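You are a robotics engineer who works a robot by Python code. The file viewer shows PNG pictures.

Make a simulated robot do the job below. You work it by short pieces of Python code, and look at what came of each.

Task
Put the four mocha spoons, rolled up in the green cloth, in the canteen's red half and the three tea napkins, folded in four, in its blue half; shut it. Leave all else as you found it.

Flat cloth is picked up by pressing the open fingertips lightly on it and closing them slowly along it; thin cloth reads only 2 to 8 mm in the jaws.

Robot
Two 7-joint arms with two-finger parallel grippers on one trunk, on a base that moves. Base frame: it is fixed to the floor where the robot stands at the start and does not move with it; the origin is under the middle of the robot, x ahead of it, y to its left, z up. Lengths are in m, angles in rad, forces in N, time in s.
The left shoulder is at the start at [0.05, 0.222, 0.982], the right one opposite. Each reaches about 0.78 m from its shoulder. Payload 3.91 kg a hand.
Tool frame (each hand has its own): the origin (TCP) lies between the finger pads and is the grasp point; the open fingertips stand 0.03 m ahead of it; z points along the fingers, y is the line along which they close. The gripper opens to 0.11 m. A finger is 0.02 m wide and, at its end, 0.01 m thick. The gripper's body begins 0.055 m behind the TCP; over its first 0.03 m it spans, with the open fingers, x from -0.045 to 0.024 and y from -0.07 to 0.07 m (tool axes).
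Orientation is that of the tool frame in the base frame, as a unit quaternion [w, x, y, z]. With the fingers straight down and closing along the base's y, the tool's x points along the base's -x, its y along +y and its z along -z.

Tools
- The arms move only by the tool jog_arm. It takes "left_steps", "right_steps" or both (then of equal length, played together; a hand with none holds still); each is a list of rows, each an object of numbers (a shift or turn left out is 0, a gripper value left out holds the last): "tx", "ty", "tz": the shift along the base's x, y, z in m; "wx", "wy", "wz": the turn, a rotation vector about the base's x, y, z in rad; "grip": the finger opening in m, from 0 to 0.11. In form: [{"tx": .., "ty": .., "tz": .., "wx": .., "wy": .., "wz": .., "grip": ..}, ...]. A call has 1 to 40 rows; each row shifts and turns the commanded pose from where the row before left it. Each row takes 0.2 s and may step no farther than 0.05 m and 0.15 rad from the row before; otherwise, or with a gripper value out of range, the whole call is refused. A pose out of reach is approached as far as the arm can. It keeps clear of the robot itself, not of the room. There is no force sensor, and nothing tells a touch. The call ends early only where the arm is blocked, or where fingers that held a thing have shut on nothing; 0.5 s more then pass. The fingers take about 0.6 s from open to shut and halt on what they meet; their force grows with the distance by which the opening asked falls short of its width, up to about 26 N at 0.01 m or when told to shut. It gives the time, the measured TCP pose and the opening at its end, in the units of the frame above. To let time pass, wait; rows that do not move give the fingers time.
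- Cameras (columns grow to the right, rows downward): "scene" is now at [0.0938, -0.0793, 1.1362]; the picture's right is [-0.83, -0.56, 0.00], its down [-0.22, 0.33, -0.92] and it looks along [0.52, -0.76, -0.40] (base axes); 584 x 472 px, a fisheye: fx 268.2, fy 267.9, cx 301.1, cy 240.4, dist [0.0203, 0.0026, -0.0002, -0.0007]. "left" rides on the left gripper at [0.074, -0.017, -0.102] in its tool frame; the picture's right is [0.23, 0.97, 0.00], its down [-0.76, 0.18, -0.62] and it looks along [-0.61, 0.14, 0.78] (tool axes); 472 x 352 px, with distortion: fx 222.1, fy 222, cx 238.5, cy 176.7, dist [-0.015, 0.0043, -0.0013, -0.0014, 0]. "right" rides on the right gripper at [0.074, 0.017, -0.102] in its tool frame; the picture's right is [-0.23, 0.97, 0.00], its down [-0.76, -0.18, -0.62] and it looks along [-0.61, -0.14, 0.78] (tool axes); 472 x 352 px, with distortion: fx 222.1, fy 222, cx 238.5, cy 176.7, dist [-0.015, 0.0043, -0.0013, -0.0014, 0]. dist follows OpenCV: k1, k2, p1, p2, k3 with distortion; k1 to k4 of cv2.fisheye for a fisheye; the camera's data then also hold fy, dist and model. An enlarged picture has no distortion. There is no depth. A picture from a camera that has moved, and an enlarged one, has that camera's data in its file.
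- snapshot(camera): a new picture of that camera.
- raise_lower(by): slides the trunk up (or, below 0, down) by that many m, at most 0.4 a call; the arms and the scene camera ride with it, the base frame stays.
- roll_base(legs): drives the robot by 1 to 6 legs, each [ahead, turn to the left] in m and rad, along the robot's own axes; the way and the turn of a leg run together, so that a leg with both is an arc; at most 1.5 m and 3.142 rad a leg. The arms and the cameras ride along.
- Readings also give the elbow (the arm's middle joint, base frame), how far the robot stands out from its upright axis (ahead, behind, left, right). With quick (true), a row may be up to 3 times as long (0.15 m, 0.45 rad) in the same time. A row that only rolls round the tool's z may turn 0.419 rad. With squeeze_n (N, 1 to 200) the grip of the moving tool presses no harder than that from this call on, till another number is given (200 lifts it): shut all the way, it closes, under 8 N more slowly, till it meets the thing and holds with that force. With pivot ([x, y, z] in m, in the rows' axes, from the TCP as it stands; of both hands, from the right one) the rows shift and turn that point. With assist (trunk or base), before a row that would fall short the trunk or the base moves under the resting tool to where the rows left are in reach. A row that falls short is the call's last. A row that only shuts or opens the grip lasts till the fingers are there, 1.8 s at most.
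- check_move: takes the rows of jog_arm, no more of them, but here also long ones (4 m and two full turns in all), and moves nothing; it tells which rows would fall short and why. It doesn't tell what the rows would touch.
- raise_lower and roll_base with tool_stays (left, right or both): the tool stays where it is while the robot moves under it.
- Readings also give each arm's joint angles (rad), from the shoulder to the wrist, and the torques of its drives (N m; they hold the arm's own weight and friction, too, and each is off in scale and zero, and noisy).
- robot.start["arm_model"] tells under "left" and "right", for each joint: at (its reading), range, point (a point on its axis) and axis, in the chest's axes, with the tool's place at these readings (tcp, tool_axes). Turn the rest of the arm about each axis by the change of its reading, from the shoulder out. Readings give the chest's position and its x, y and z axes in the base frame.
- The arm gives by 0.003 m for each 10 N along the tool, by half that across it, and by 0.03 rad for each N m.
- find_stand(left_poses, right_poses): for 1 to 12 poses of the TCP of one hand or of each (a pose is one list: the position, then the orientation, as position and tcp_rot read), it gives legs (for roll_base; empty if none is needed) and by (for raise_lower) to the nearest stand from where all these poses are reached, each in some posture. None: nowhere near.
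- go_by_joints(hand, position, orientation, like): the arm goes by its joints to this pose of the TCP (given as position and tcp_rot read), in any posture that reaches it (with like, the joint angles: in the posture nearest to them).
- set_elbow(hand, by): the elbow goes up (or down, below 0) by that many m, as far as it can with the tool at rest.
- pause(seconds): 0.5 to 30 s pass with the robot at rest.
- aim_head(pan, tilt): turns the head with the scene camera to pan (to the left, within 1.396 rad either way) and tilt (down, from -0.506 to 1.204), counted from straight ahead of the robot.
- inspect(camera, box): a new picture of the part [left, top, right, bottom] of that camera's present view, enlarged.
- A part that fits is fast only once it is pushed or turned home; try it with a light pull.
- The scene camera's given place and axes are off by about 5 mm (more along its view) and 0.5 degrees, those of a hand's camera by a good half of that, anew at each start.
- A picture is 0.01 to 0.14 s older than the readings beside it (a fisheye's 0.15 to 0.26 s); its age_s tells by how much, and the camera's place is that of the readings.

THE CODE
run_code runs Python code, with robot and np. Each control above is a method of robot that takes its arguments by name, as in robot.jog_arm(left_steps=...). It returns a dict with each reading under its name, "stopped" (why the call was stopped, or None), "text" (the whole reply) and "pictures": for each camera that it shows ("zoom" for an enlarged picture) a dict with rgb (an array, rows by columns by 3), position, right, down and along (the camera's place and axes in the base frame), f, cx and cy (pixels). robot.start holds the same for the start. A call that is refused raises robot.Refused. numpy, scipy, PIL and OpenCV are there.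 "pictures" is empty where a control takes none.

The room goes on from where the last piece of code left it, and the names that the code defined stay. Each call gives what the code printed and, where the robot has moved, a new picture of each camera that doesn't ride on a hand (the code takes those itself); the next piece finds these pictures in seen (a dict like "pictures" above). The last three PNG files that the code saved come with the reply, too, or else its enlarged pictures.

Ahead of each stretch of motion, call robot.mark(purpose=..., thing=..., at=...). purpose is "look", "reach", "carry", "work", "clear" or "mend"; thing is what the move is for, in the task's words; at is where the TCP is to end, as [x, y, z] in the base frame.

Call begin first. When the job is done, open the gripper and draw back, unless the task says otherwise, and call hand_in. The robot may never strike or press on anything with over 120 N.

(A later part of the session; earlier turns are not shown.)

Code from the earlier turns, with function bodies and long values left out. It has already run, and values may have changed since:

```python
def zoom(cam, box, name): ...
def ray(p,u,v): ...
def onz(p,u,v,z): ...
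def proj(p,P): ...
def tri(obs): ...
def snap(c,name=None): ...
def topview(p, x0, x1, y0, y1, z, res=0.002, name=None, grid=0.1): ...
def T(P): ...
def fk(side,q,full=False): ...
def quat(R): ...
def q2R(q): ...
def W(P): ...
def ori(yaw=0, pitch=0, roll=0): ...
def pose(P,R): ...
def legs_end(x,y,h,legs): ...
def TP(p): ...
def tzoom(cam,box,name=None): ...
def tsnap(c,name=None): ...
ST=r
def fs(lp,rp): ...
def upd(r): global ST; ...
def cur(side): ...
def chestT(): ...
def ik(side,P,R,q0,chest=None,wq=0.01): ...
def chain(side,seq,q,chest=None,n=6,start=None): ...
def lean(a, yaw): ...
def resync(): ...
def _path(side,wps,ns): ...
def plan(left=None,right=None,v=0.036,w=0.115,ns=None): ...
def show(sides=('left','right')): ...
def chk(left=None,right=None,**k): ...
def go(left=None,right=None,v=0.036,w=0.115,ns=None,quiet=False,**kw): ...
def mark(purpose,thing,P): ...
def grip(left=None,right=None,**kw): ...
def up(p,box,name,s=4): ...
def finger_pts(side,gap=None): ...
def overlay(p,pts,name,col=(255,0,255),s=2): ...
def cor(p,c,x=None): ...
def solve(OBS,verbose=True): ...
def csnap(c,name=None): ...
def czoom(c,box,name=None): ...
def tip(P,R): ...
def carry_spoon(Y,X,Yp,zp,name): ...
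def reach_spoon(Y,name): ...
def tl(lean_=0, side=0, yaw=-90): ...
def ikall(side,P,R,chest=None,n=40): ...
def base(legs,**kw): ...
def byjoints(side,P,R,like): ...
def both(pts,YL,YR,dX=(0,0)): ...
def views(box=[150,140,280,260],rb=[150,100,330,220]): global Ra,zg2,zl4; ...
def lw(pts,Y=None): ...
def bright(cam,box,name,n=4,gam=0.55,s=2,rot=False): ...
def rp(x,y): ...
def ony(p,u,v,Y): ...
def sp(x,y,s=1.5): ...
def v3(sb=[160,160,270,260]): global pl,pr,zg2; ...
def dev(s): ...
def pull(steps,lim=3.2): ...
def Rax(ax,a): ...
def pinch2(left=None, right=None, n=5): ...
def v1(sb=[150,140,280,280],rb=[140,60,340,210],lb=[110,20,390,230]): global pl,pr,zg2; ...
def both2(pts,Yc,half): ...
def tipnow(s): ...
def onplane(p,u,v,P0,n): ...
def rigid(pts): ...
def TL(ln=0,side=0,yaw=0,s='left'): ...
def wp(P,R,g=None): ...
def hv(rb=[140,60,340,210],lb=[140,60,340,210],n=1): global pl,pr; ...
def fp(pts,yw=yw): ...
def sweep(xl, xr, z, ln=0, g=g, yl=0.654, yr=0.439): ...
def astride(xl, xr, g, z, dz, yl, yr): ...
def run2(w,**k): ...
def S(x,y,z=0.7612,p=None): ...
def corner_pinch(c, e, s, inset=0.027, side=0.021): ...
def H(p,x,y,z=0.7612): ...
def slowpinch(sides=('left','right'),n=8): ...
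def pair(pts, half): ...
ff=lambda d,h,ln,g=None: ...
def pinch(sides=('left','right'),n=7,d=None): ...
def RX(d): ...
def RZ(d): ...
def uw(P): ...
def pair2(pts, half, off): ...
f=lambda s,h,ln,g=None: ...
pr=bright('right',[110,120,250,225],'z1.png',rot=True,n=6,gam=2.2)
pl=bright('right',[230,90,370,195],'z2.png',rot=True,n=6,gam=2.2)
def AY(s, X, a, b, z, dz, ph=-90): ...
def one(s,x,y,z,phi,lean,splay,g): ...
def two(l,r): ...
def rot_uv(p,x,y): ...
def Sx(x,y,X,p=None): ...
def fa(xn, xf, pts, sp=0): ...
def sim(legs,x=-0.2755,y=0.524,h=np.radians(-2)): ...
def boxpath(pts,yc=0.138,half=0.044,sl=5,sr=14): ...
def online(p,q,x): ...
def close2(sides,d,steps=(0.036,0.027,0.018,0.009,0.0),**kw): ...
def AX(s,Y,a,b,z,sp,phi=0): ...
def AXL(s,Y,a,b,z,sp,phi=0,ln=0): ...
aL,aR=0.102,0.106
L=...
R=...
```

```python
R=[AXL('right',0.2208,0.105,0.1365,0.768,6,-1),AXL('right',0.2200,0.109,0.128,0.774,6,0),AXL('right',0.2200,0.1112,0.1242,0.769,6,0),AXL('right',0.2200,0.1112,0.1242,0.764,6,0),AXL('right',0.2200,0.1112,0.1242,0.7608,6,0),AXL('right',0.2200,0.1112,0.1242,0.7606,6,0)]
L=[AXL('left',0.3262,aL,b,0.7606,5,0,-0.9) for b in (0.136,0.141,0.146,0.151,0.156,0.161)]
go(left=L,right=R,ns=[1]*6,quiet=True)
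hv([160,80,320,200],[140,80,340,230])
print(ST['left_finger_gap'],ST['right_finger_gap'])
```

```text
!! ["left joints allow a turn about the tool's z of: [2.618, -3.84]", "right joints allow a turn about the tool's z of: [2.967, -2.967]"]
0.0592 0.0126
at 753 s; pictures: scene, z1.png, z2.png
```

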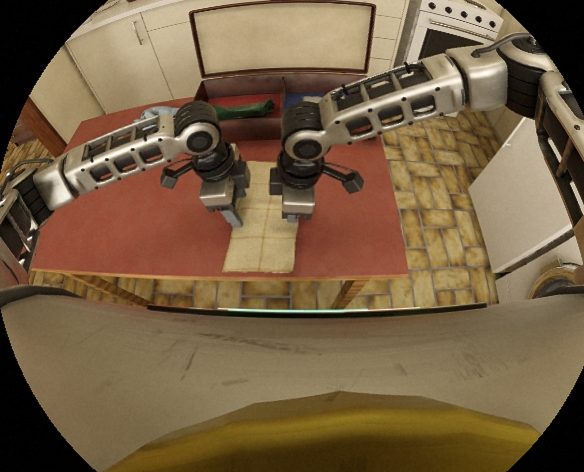

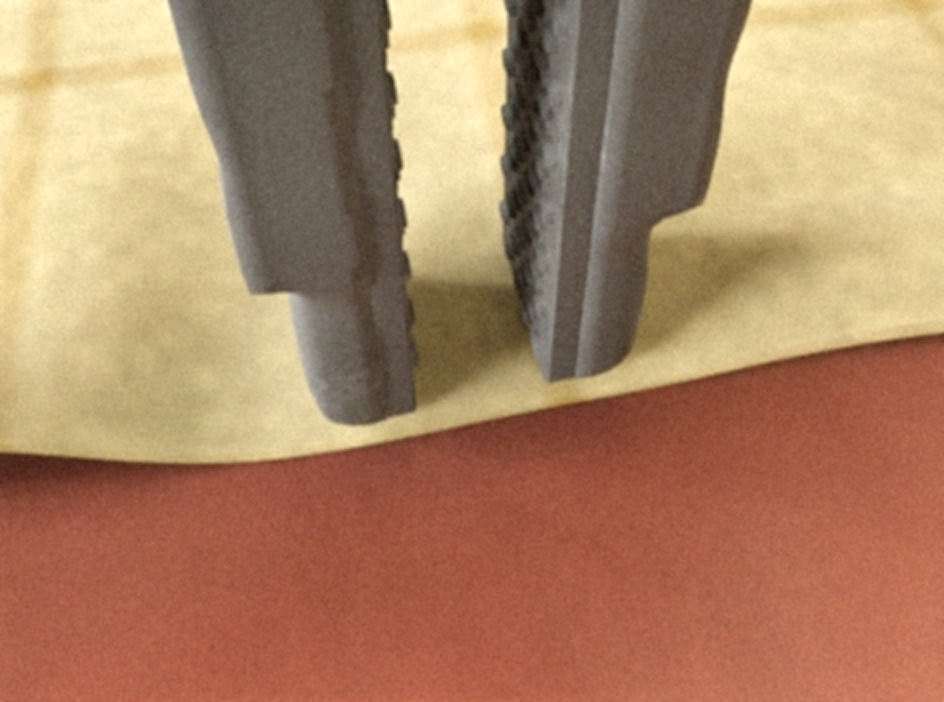

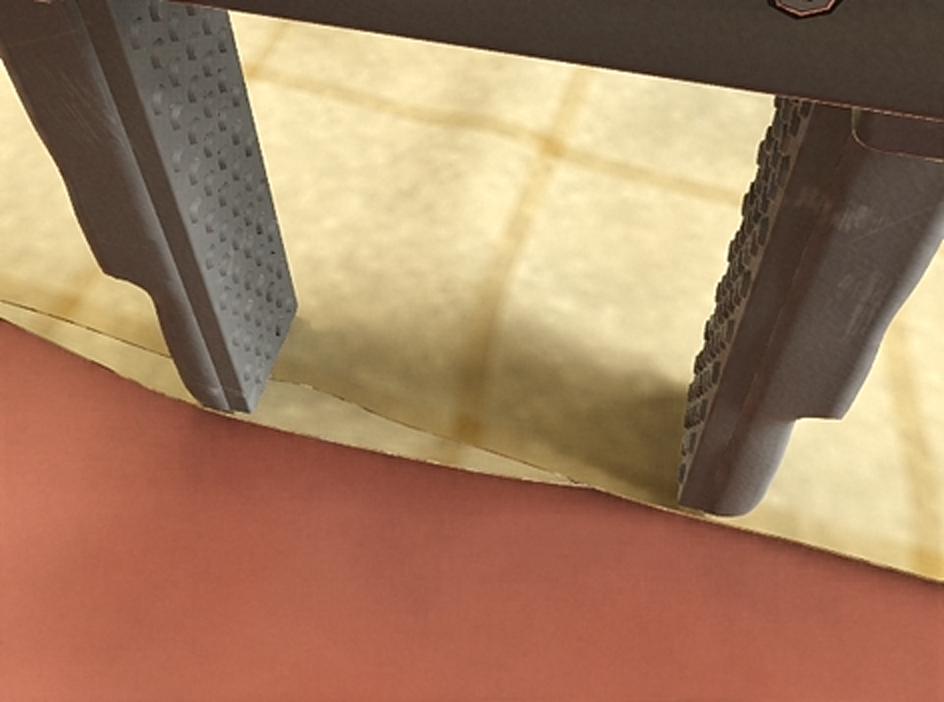

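```python
lL=H(pl,470,425,0.762); lR=H(pr,550,392,0.762); print(lL,lR,'hems',H(pl,310,385,0.762),H(pl,295,425,0.761),H(pl,640,500,0.762),'fold',H(pr,250,462,0.762),H(pr,800,358,0.762))
mark('mend','yellow tea napkin',[0.122,0.273,0.79])
aL,aR=lL[0]-0.0225,lR[0]-0.022; bL,bR=aL+0.046,aR+0.046
L=[AXL('left',0.3262,0.102,0.161,0.768,5,0,-0.9),AXL('left',0.3266,aL,bL,0.769,6,0,-0.9),AXL('left',0.3266,aL,bL,0.764,6,0,-0.9),AXL('left',0.3266,aL,bL,0.7603,6,0,-0.9)]
R=[AXL('right',0.2200,0.111,0.125,0.769,6,0),AXL('right',0.2208,aR,bR,0.770,6,-1),AXL('right',0.2208,aR,bR,0.765,6,-1),AXL('right',0.2208,aR,bR,0.7604,6,-1)]
for d in (0.004,0.008,0.012,0.016):
    L.append(AXL('left',0.3266,aL,bL-d,0.7603,6,0,-1.1)); R.append(AXL('right',0.2208,aR,bR-d,0.7604,6,-1))
go(left=L,right=R,ns=[1,2,1,2,1,1,1,1],quiet=True)
hv([160,80,320,200],[160,80,320,200])
print(ST['left_finger_gap'],ST['right_finger_gap'],aL,aR)
```

```text
[0.1315 0.3292 0.762 ] [0.124 0.21  0.762] hems [0.1556 0.3282 0.762 ] [0.1557 0.3346 0.761 ] [0.1066 0.3351 0.762 ] fold [0.091  0.2092 0.762 ] [0.1522 0.2076 0.762 ]
  !! ["left joints allow a turn about the tool's z of: [2.618, -3.84]", "right joints allow a turn about the tool's z of: [2.967, -2.967]"]
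0.0304 0.0304 0.10902469935559203 0.10196118996101824
at 755 s; pictures: scene, z1.png, z2.png
```

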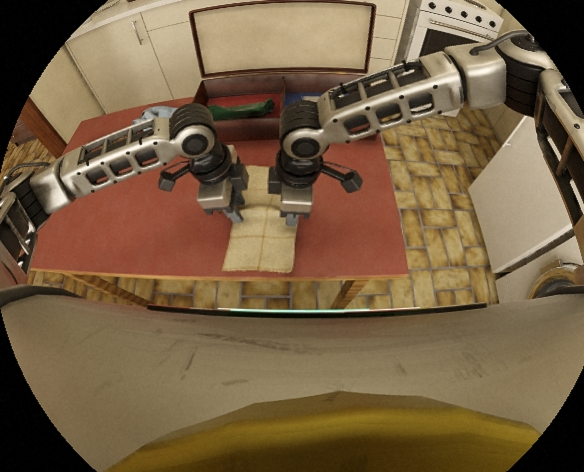

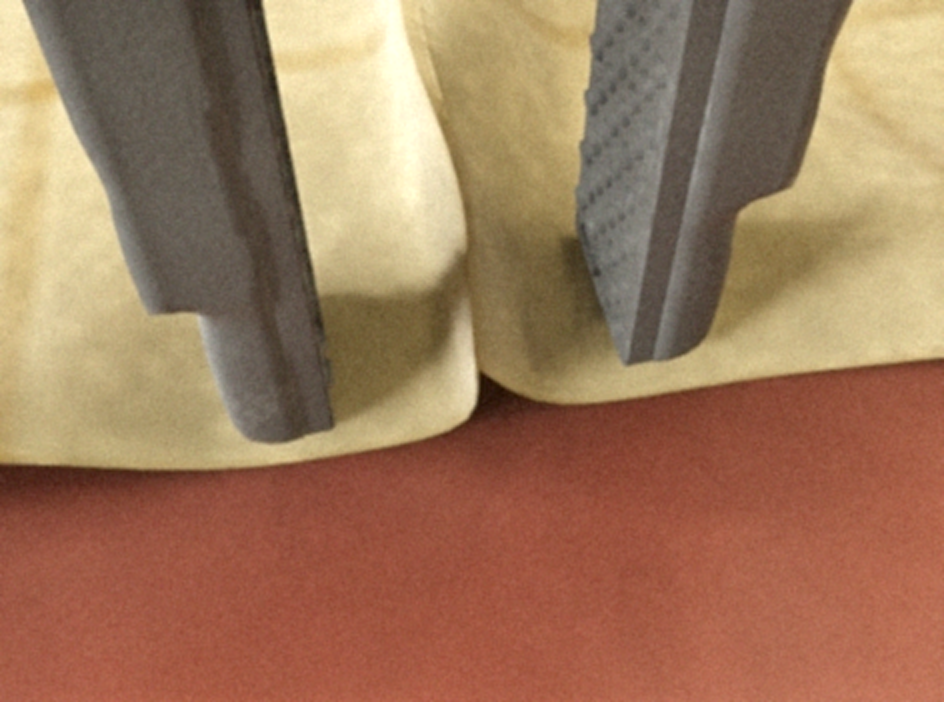

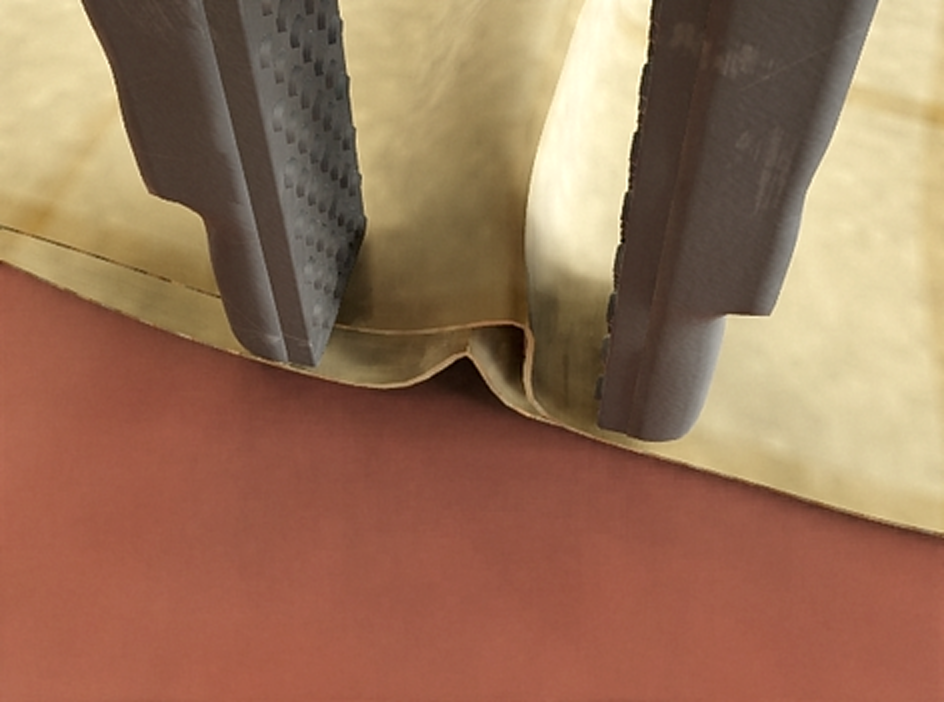

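```python
print('R apex',H(pr,479,368,0.773),H(pr,467,250,0.775),'near foot',H(pr,470,418,0.763),'far foot',H(pr,545,402,0.763),'pads',H(pr,332,428,0.762),H(pr,627,365,0.762))
print('L low apex',H(pl,468,353,0.770),'feet',H(pl,515,410,0.762),H(pl,405,385,0.762),'top v0',H(pl,522,325,0.774),H(pl,527,220,0.774),'foot',H(pl,535,408,0.763),'pads',H(pl,316,366,0.762),H(pl,599,427,0.762))
```

```text
R apex [0.1157 0.2092 0.773 ] [0.1178 0.2229 0.775 ] near foot [0.1147 0.2099 0.763 ] far foot [0.123  0.2098 0.763 ] pads [0.1002 0.2131 0.762 ] [0.1333 0.2127 0.762 ]
L low apex [0.1248 0.3345 0.77  ] feet [0.1192 0.335  0.762 ] [0.1317 0.3349 0.762 ] top v0 [0.1197 0.3324 0.774 ] [0.1221 0.3181 0.774 ] foot [0.117  0.3349 0.763 ] pads [0.1419 0.335  0.762 ] [0.1099 0.3348 0.762 ]
at 755 s; pictures: none, as the robot has not moved
```

```python
mark('work','yellow tea napkin',[0.115,0.273,0.79])
aL,bL,aR,bR=0.1152,0.1300,0.1125,0.1250
L=[AXL('left',0.3266,0.109,0.139,0.768,6,0,-1.1),AXL('left',0.3262,aL-0.001,bL+0.002,0.771,5,0,-1.3),AXL('left',0.3262,aL,bL,0.768,5,0,-1.3),AXL('left',0.3262,aL,bL,0.763,5,0,-1.3),AXL('left',0.3262,aL,bL,0.7604,5,0,-1.3)]
R=[AXL('right',0.2208,0.102,0.132,0.768,6,-1),AXL('right',0.2202,aR-0.001,bR+0.002,0.771,6,0),AXL('right',0.2202,aR,bR,0.768,6,0),AXL('right',0.2202,aR,bR,0.763,6,0),AXL('right',0.2202,aR,bR,0.7606,6,0)]
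go(left=L,right=R,ns=[1,2,1,1,2],quiet=True)
hv([180,90,300,180],[180,90,300,180])
print(ST['left_finger_gap'],ST['right_finger_gap'])
```

```text
!! ["left joints allow a turn about the tool's z of: [2.618, -3.665]", "right joints allow a turn about the tool's z of: [2.967, -2.967]"]
0.0143 0.0123
at 757 s; pictures: scene, z1.png, z2.png
```

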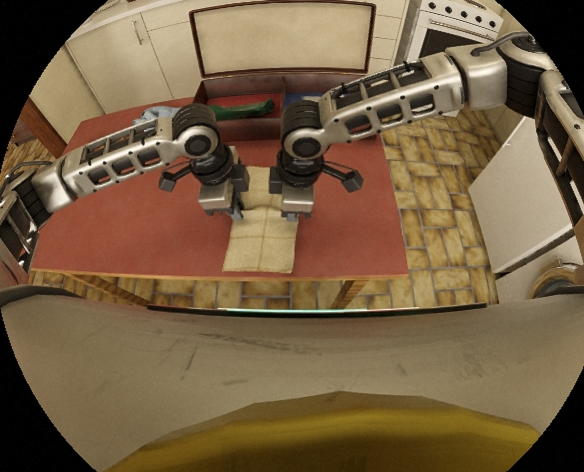

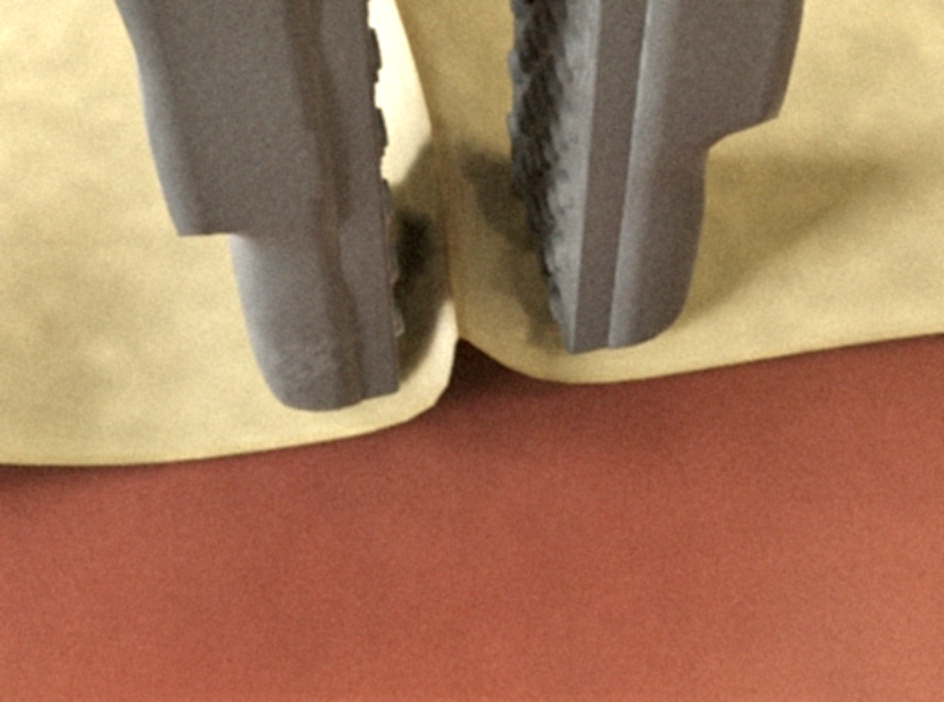

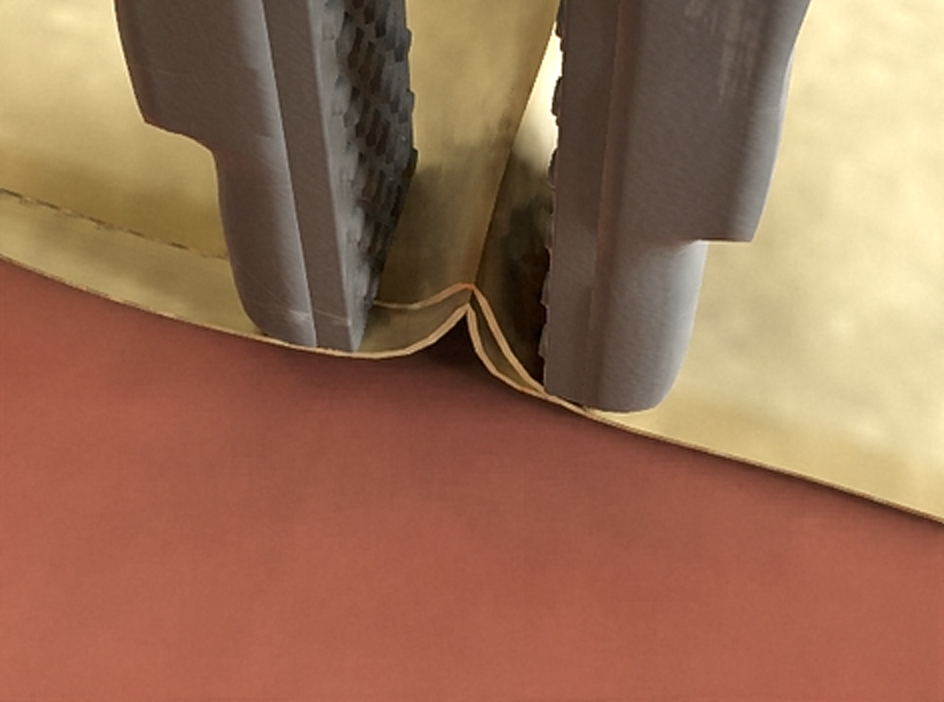

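```python
close2(('left','right'),{'left':[-0.003,0,0.0003],'right':[-0.003,0,0.0003]},steps=(0.008,0.0),squeeze_n=200)
hv([180,90,300,180],[180,90,300,180])
```

```text
!! ["left joints allow a turn about the tool's z of: [2.793, -3.665]", "right joints allow a turn about the tool's z of: [2.967, -2.967]"]
t 757.9 rows 2
  left P [0.1209 0.3285 0.7922] dP [ 0.6 -0.4  1.6] dR 0.006 gap 0.0032 q [ 1.05  0.76 -1.45  2.    1.18 -1.43 -0.34] tau [11.52, 1.48, 2.63, 1.79, 0.18, -0.13, 0.04]
  right P [0.1164 0.2178 0.7923] dP [0.6 0.7 1.6] dR 0.007 gap 0.0028 q [ 1.6   0.15 -2.09  1.75  1.5  -0.96  0.04] tau [10.42, -0.49, 4.98, 0.92, 0.17, 0.12, -0.02]
at 758 s; pictures: scene, z1.png, z2.png
```

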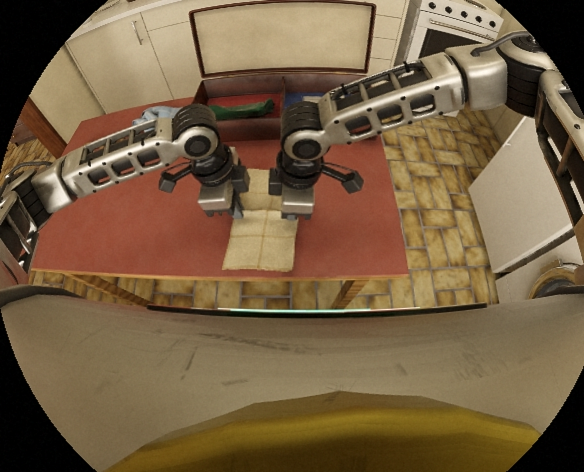

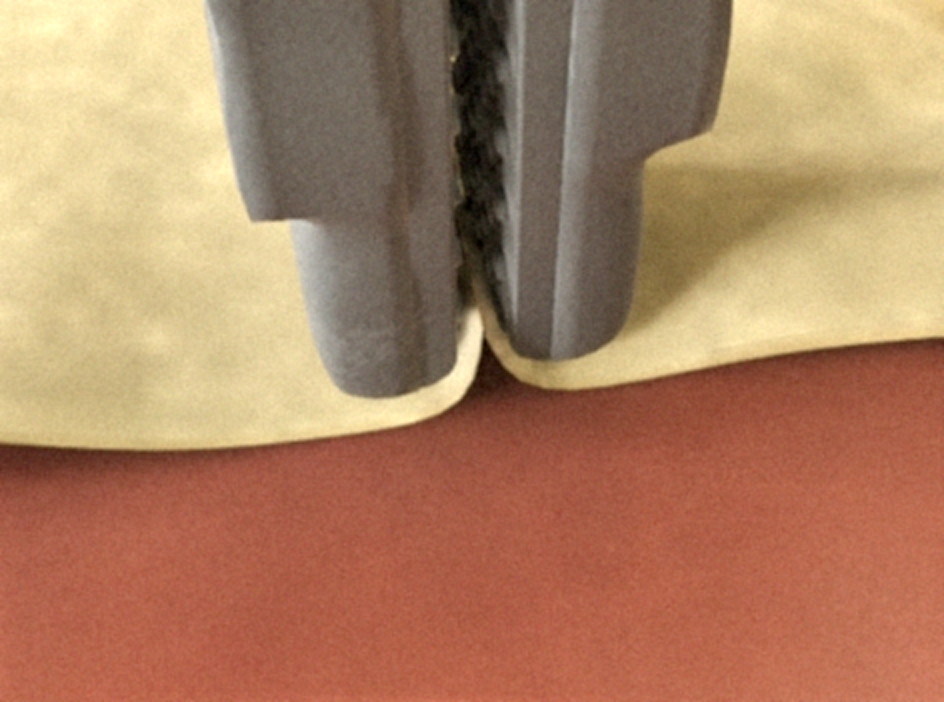

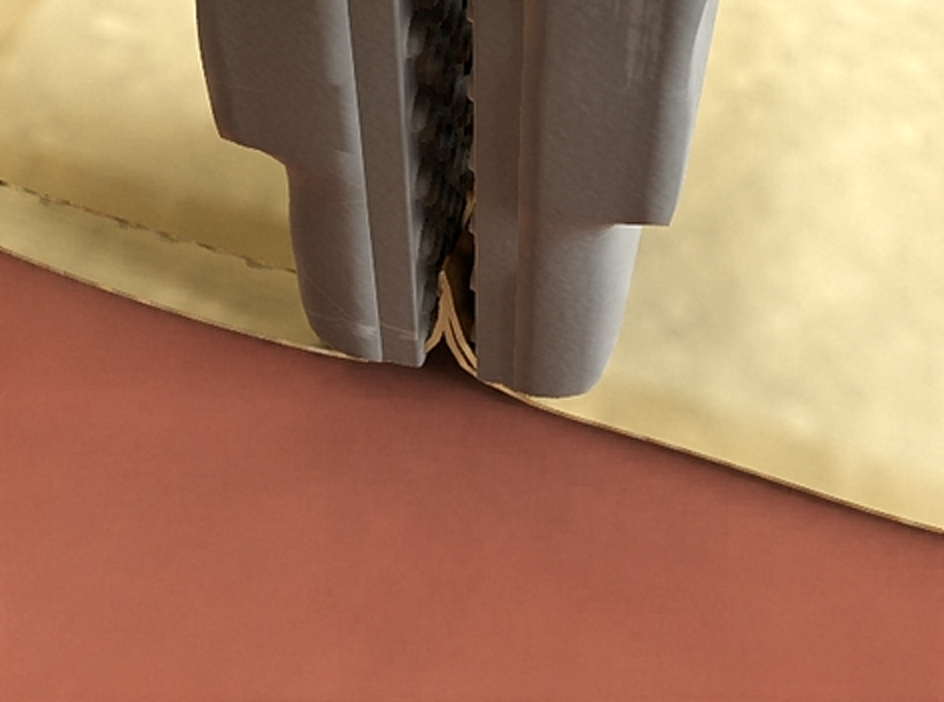

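```python
mark('carry','yellow tea napkin',[0.37,0.138,0.81])
w=two([(0.119,0.3262,0.772,-1,0,5,0.0),(0.119,0.3262,0.80,0,0,5,0.0)],[(0.1165,0.2202,0.772,0,0,6,0.0),(0.118,0.2202,0.80,0,0,6,0.0)])
go(**w,ns=[2,2])
hv([80,20,400,300],[80,20,400,300])
```

```text
!! ["left joints allow a turn about the tool's z of: [2.793, -3.491]", "right joints allow a turn about the tool's z of: [2.967, -2.967]"]
t 759.1 rows 4
  left P [0.1192 0.3292 0.8301] dP [0.2 0.4 0.2] dR 0.002 gap 0.0032 q [ 1.1   0.79 -1.4   2.07  1.23 -1.5  -0.3 ] tau [14.17, 0.37, 3.61, 1.65, 0.05, -0.03, 0.03]
  right P [0.1179 0.2175 0.8305] dP [-0.1  0.5  0.7] dR 0.006 gap 0.0028 q [ 1.67  0.18 -2.02  1.8   1.57 -1.02  0.02] tau [10.97, 0.3, 5.87, -0.02, -0.04, 0.17, -0.01]
at 759 s; pictures: scene, z1.png, z2.png
```

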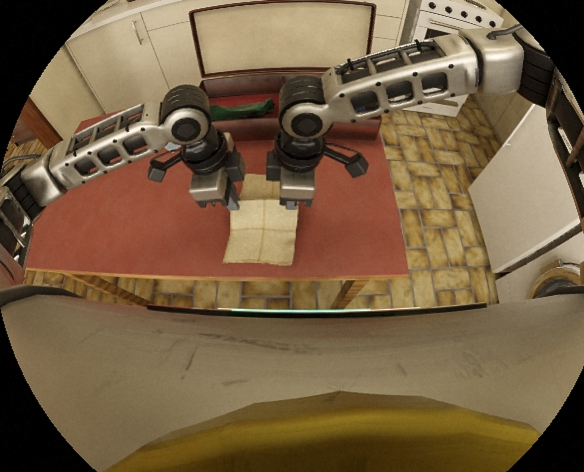

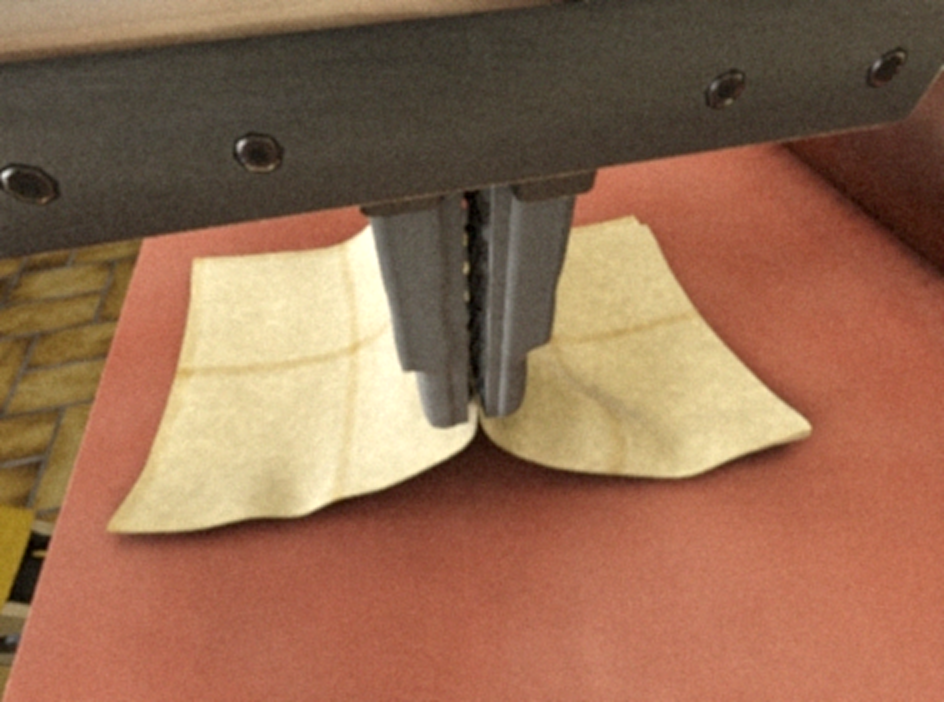

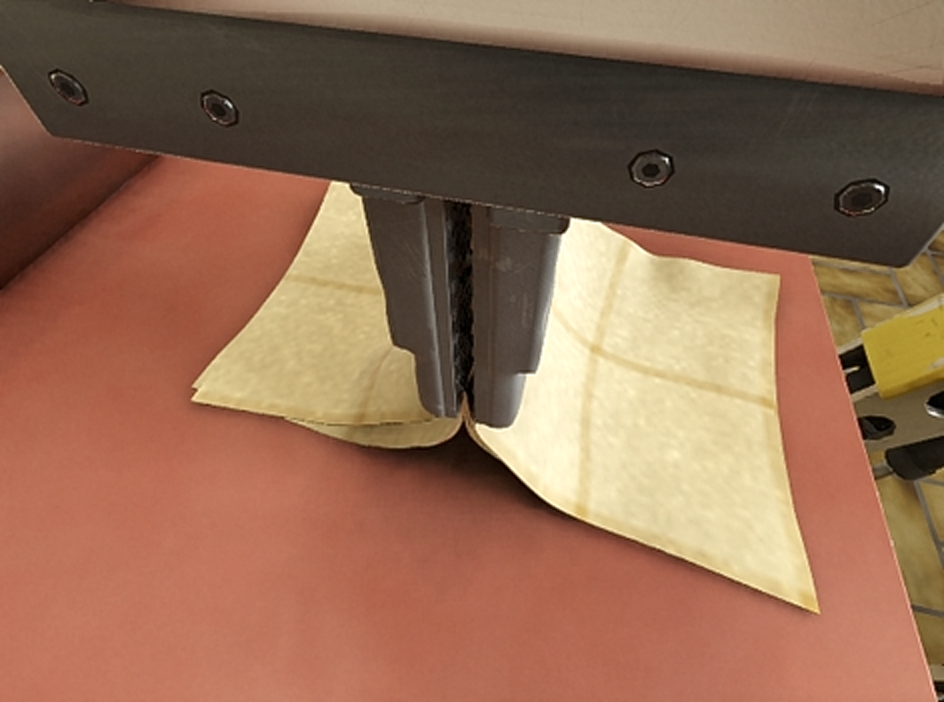

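```python
def bp(pts,half=0.053,sl=5,sr=6):
    return two([(x,y+half,z,0,ln,sl,g) for x,y,z,ln,g in pts],[(x,y-half,z,0,ln,sr,g) for x,y,z,ln,g in pts])
w=bp([(0.121,0.272,0.85,2,0),(0.15,0.255,0.92,9,0),(0.25,0.20,0.975,22,0),(0.39,0.145,0.978,36,0),(0.465,0.142,0.955,45,0),(0.488,0.142,0.925,48,0)])
r=chk(**w)
if 'every row' in r['text']:
    go(**w,v=0.03)
    hv([80,20,400,340],[80,20,400,340])
    zg2=bright('scene',[230,40,410,180],'z3.png',n=2,s=1.5,gam=0.8)
```

```text
19 rows: every row is in reach
  !! ["left joints allow a turn about the tool's z of: [2.618, -4.189]", "right joints allow a turn about the tool's z of: [4.538, -2.618]"]
t 763.7 rows 20
  left P [0.465  0.1974 0.944 ] dP [-0.8 -0.2 -1. ] dR 0.007 gap 0.0032 q [ 1.41  0.02 -1.44  0.81  0.75 -0.93 -0.61] tau [23.38, 0.03, 3.23, 0.62, -0.46, 0.48, -0.05]
  right P [0.4656 0.0863 0.9453] dP [-0.3  0.4  0.3] dR 0.003 gap 0.0028 q [ 1.69  0.28 -2.02  1.04  1.18 -0.63 -0.5 ] tau [14.97, -0.55, 5.51, -1.98, -0.35, 0.57, -0.07]
at 765 s; pictures: scene, z1.png, z2.png, z3.png
```

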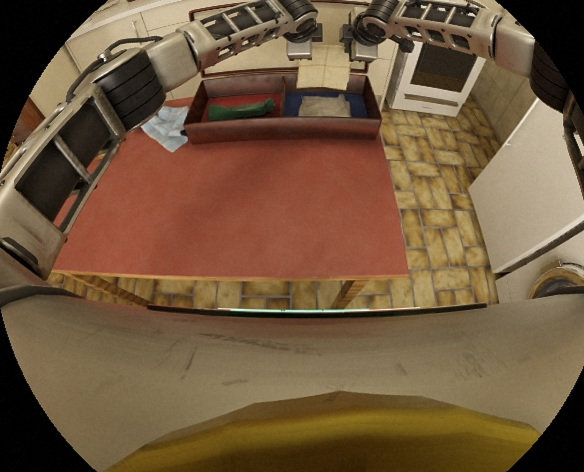

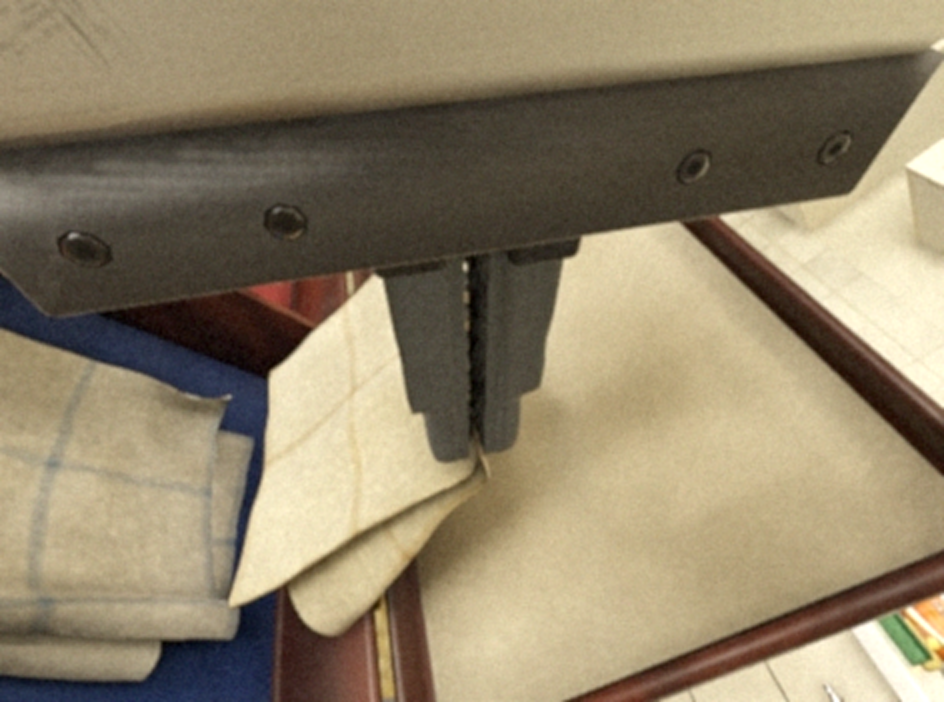

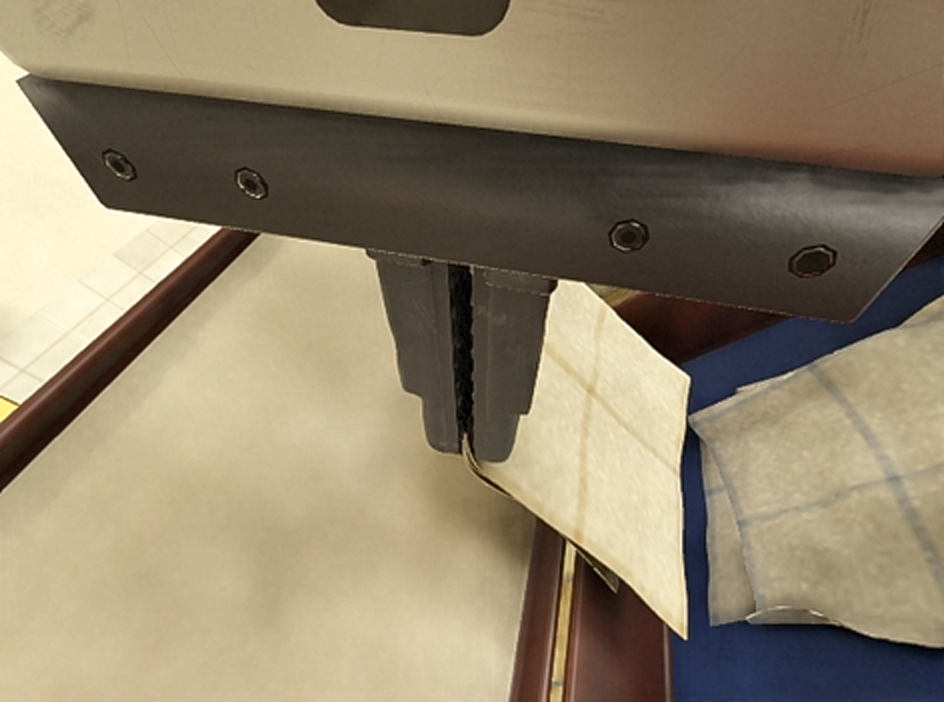

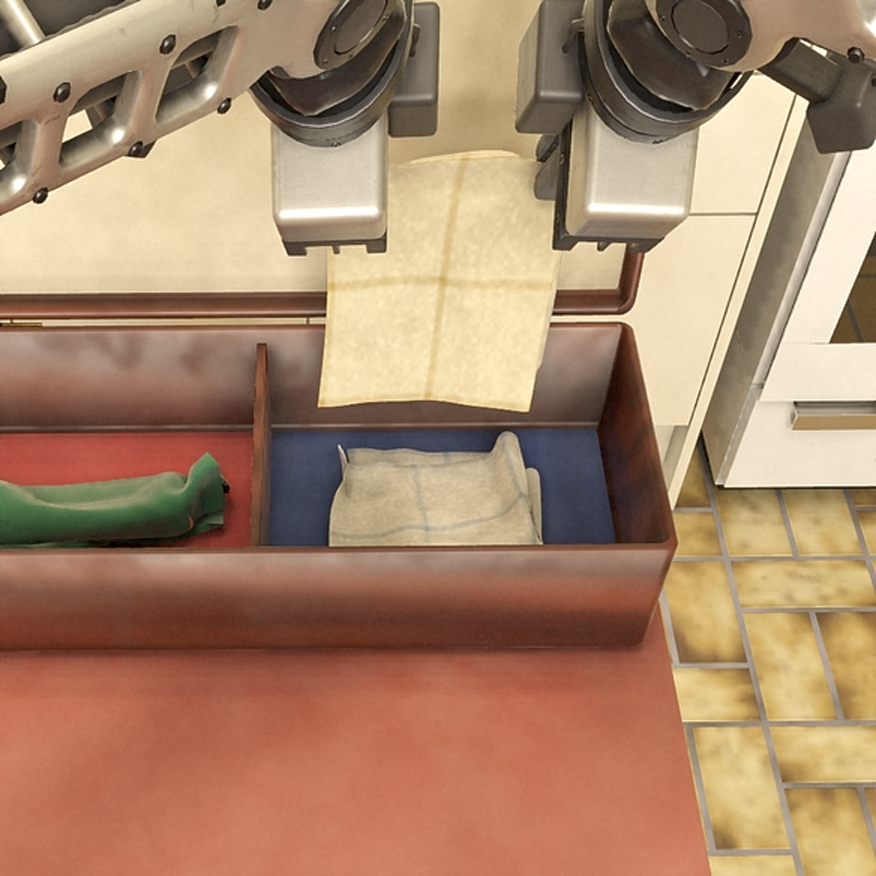

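```python
pts=[(0.492,0.140,0.905,48,0)]+[(0.492-0.122*np.sin(np.radians(a)),0.140,0.781+0.121*np.cos(np.radians(a)),ln,0) for a,ln in ((12,46),(25,43),(38,38),(50,32),(62,26),(73,21),(82,17))]
print(np.round(pts,3))
w=bp(pts)
r=chk(**w)
if 'every row' in r['text']:
    go(**w,ns=[1,2,2,1,1,1,1,1])
    hv([80,20,400,340],[80,20,400,340])
    zg2=bright('scene',[230,40,410,180],'z3.png',n=2,s=1.5,gam=0.8)
```

```text
[[ 0.492  0.14   0.905 48.     0.   ]
 [ 0.467  0.14   0.899 46.     0.   ]
 [ 0.44   0.14   0.891 43.     0.   ]
 [ 0.417  0.14   0.876 38.     0.   ]
 [ 0.399  0.14   0.859 32.     0.   ]
 [ 0.384  0.14   0.838 26.     0.   ]
 [ 0.375  0.14   0.816 21.     0.   ]
 [ 0.371  0.14   0.798 17.     0.   ]]
8 rows: every row is in reach
  !! ["left joints allow a turn about the tool's z of: [2.269, -4.189]", "right joints allow a turn about the tool's z of: [3.84, -2.094]"]
t 767.2 rows 10
  left P [0.3609 0.1955 0.8257] dP [-1.5 -0.1 -0.7] dR 0.007 gap 0.0032 q [ 1.26  0.04 -1.4   0.88  1.07 -1.22 -0.72] tau [22.05, -0.9, 2.65, 1.31, -0.25, 0.36, 0.13]
  right P [0.3614 0.0854 0.8265] dP [-1.1  1.5  0.1] dR 0.003 gap 0.0028 q [ 1.55  0.32 -1.97  1.11  1.59 -0.91 -0.76] tau [14.79, 0.44, 5.17, -0.75, -0.24, 0.41, 0.02]
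at 767 s; pictures: scene, z1.png, z2.png, z3.png
```

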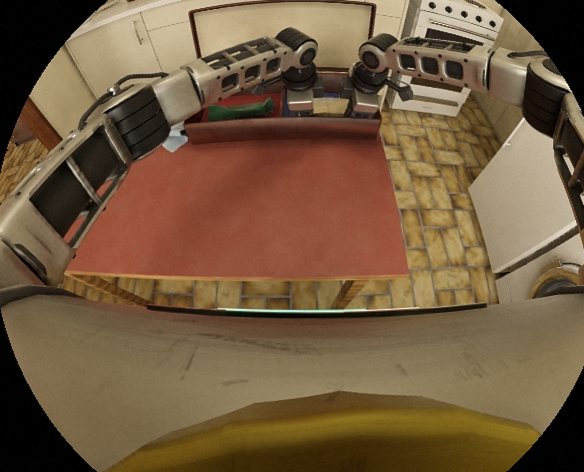

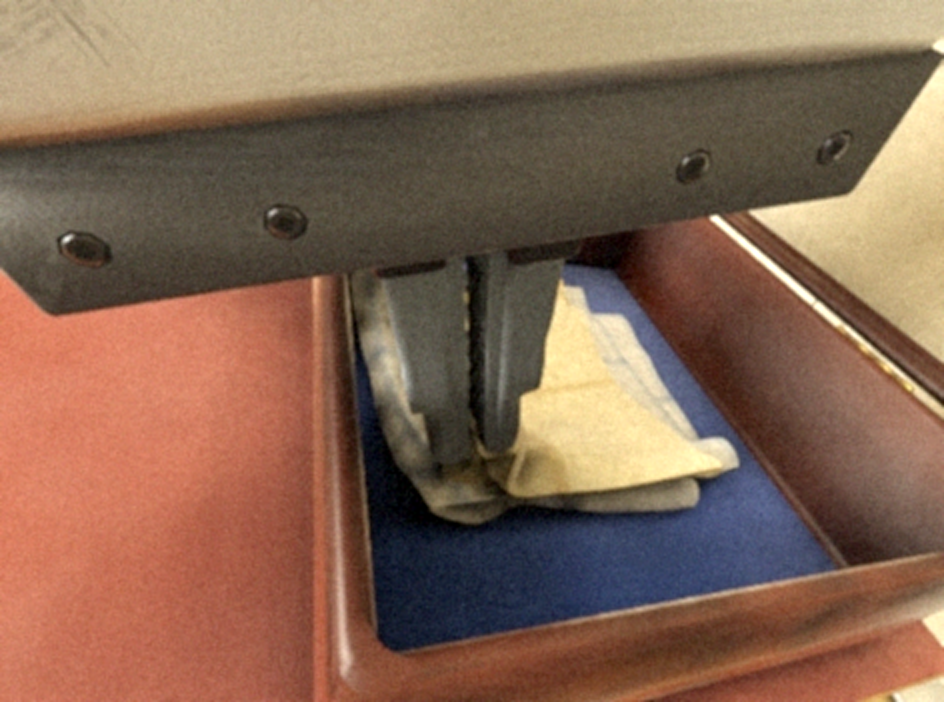

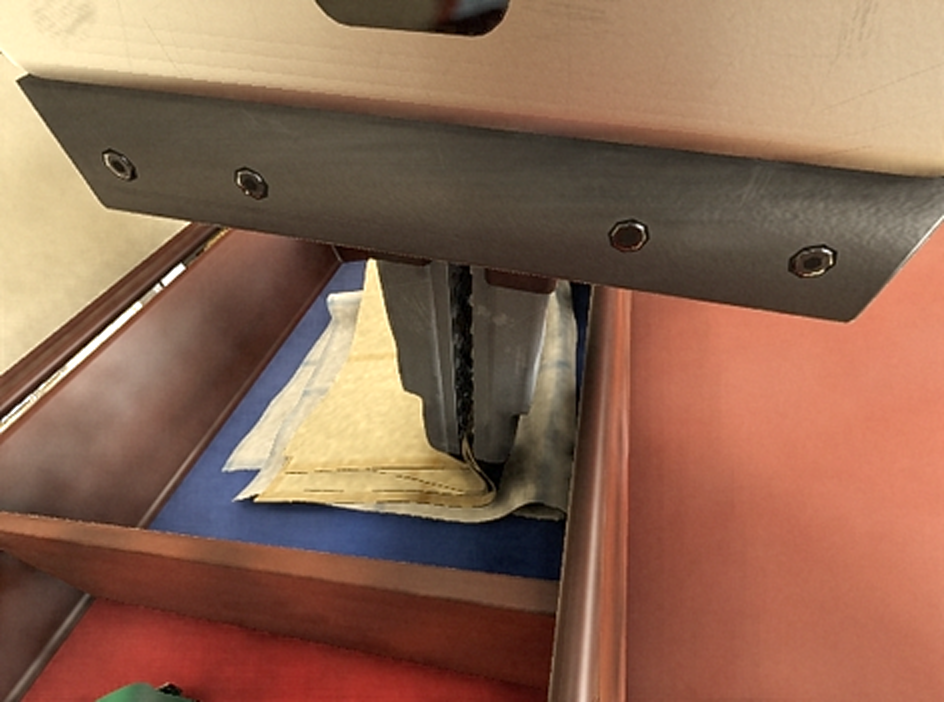

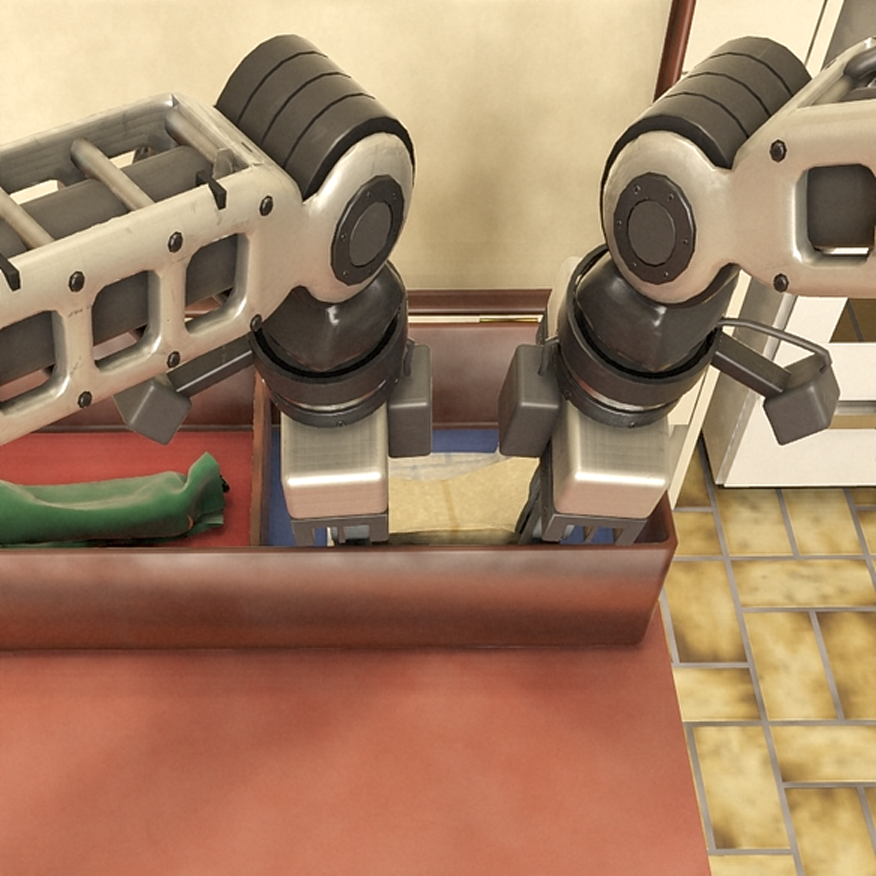

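```python
w=bp([(0.366,0.140,0.793,13,0),(0.362,0.140,0.7885,9,0),(0.365,0.140,0.7875,9,0.012),(0.3645,0.140,0.790,8,0.013),(0.361,0.140,0.80,9,0.013),(0.356,0.140,0.818,11,0.013),(0.355,0.140,0.865,14,0.02)])
r=chk(**w); print(r['text'][:300])
if 'every row' in r['text']:
    go(**{k:w[k][:2] for k in w},ns=[1,1],quiet=True)
    mark('clear','yellow tea napkin',[0.35,0.14,0.89])
    go(**{k:w[k][2:] for k in w},ns=[2,1,1,1,2])
    hv([80,20,400,340],[80,20,400,340])
    zg2=bright('scene',[230,40,410,180],'z3.png',n=2,s=1.5,gam=0.8)
```

```text
8 rows: every row is in reach
every row is in reach
  !! ["left joints allow a turn about the tool's z of: [2.094, -4.014]", "right joints allow a turn about the tool's z of: [4.014, -2.094]"]
  !! ["left joints allow a turn about the tool's z of: [2.269, -3.84]", "right joints allow a turn about the tool's z of: [3.84, -2.094]"]
t 769.9 rows 7
  left P [0.3468 0.1955 0.894 ] dP [-1.  -0.2  0. ] dR 0.005 gap 0.0199 q [ 1.38  0.09 -1.36  1.    1.17 -1.4  -0.68] tau [22.63, -0.29, 3.31, 1.23, -0.09, 0.06, 0.07]
  right P [0.3471 0.0843 0.8944] dP [-0.7  0.5  0.5] dR 0.005 gap 0.0196 q [ 1.69  0.37 -1.94  1.22  1.68 -1.07 -0.76] tau [13.96, -0.63, 6.06, -1.34, -0.03, 0.24, -0.06]
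at 770 s; pictures: scene, z1.png, z2.png, z3.png
```

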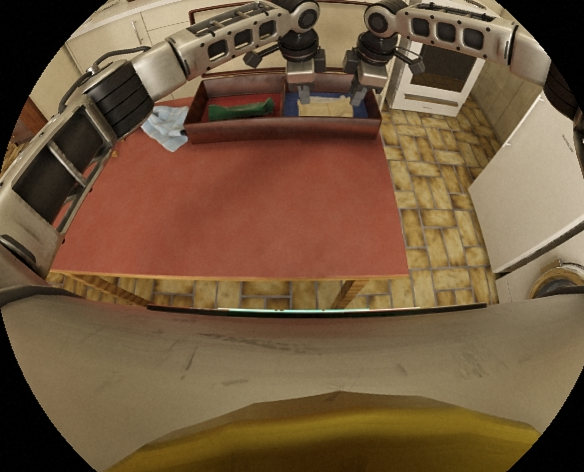

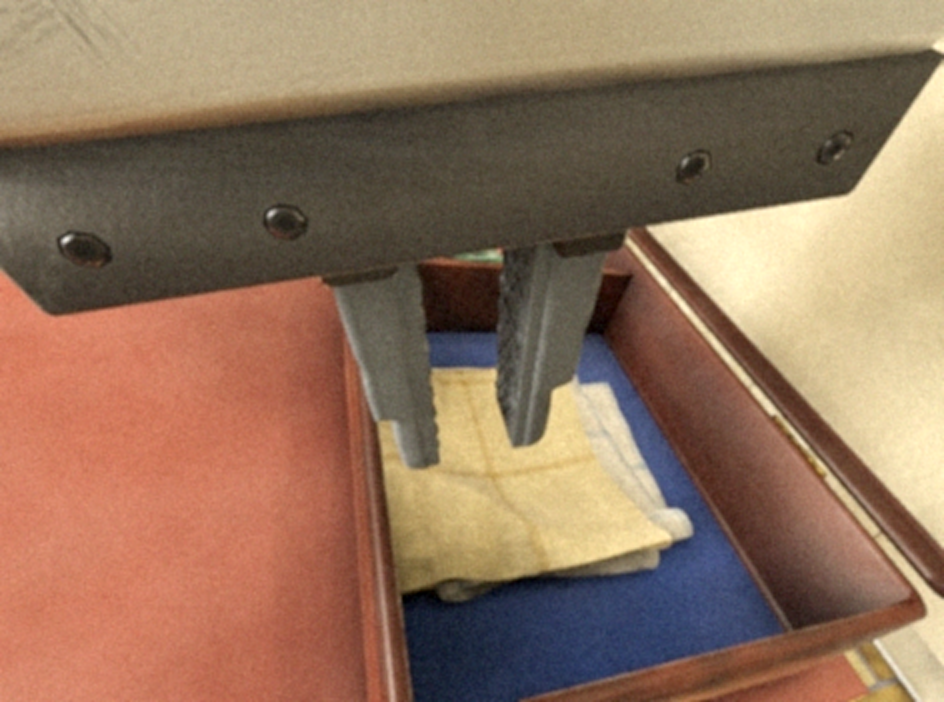

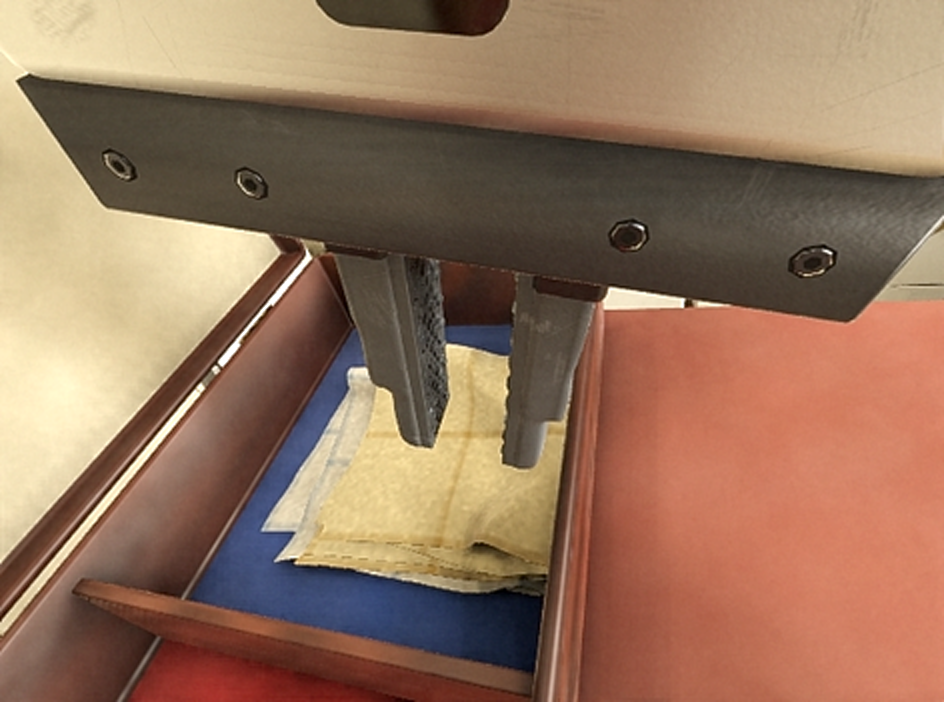

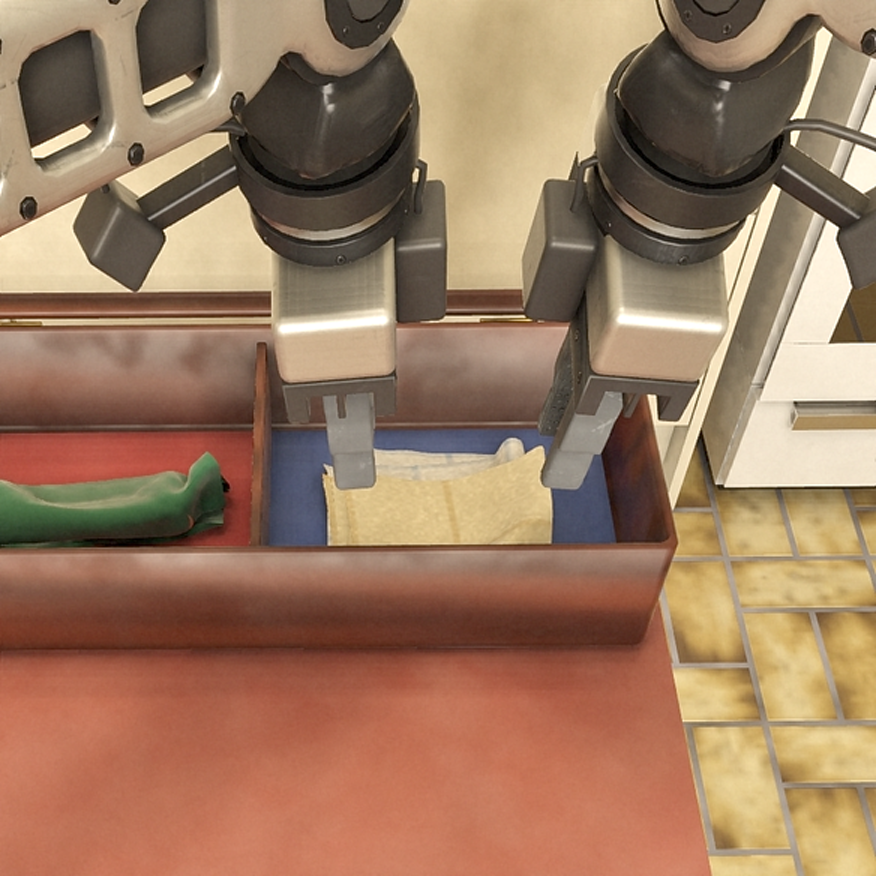

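```python
zg2=bright('scene',[125,90,215,165],'z3.png',n=3,s=1.5,gam=1.2)
```

```text
at 770 s; pictures: z3.png
```

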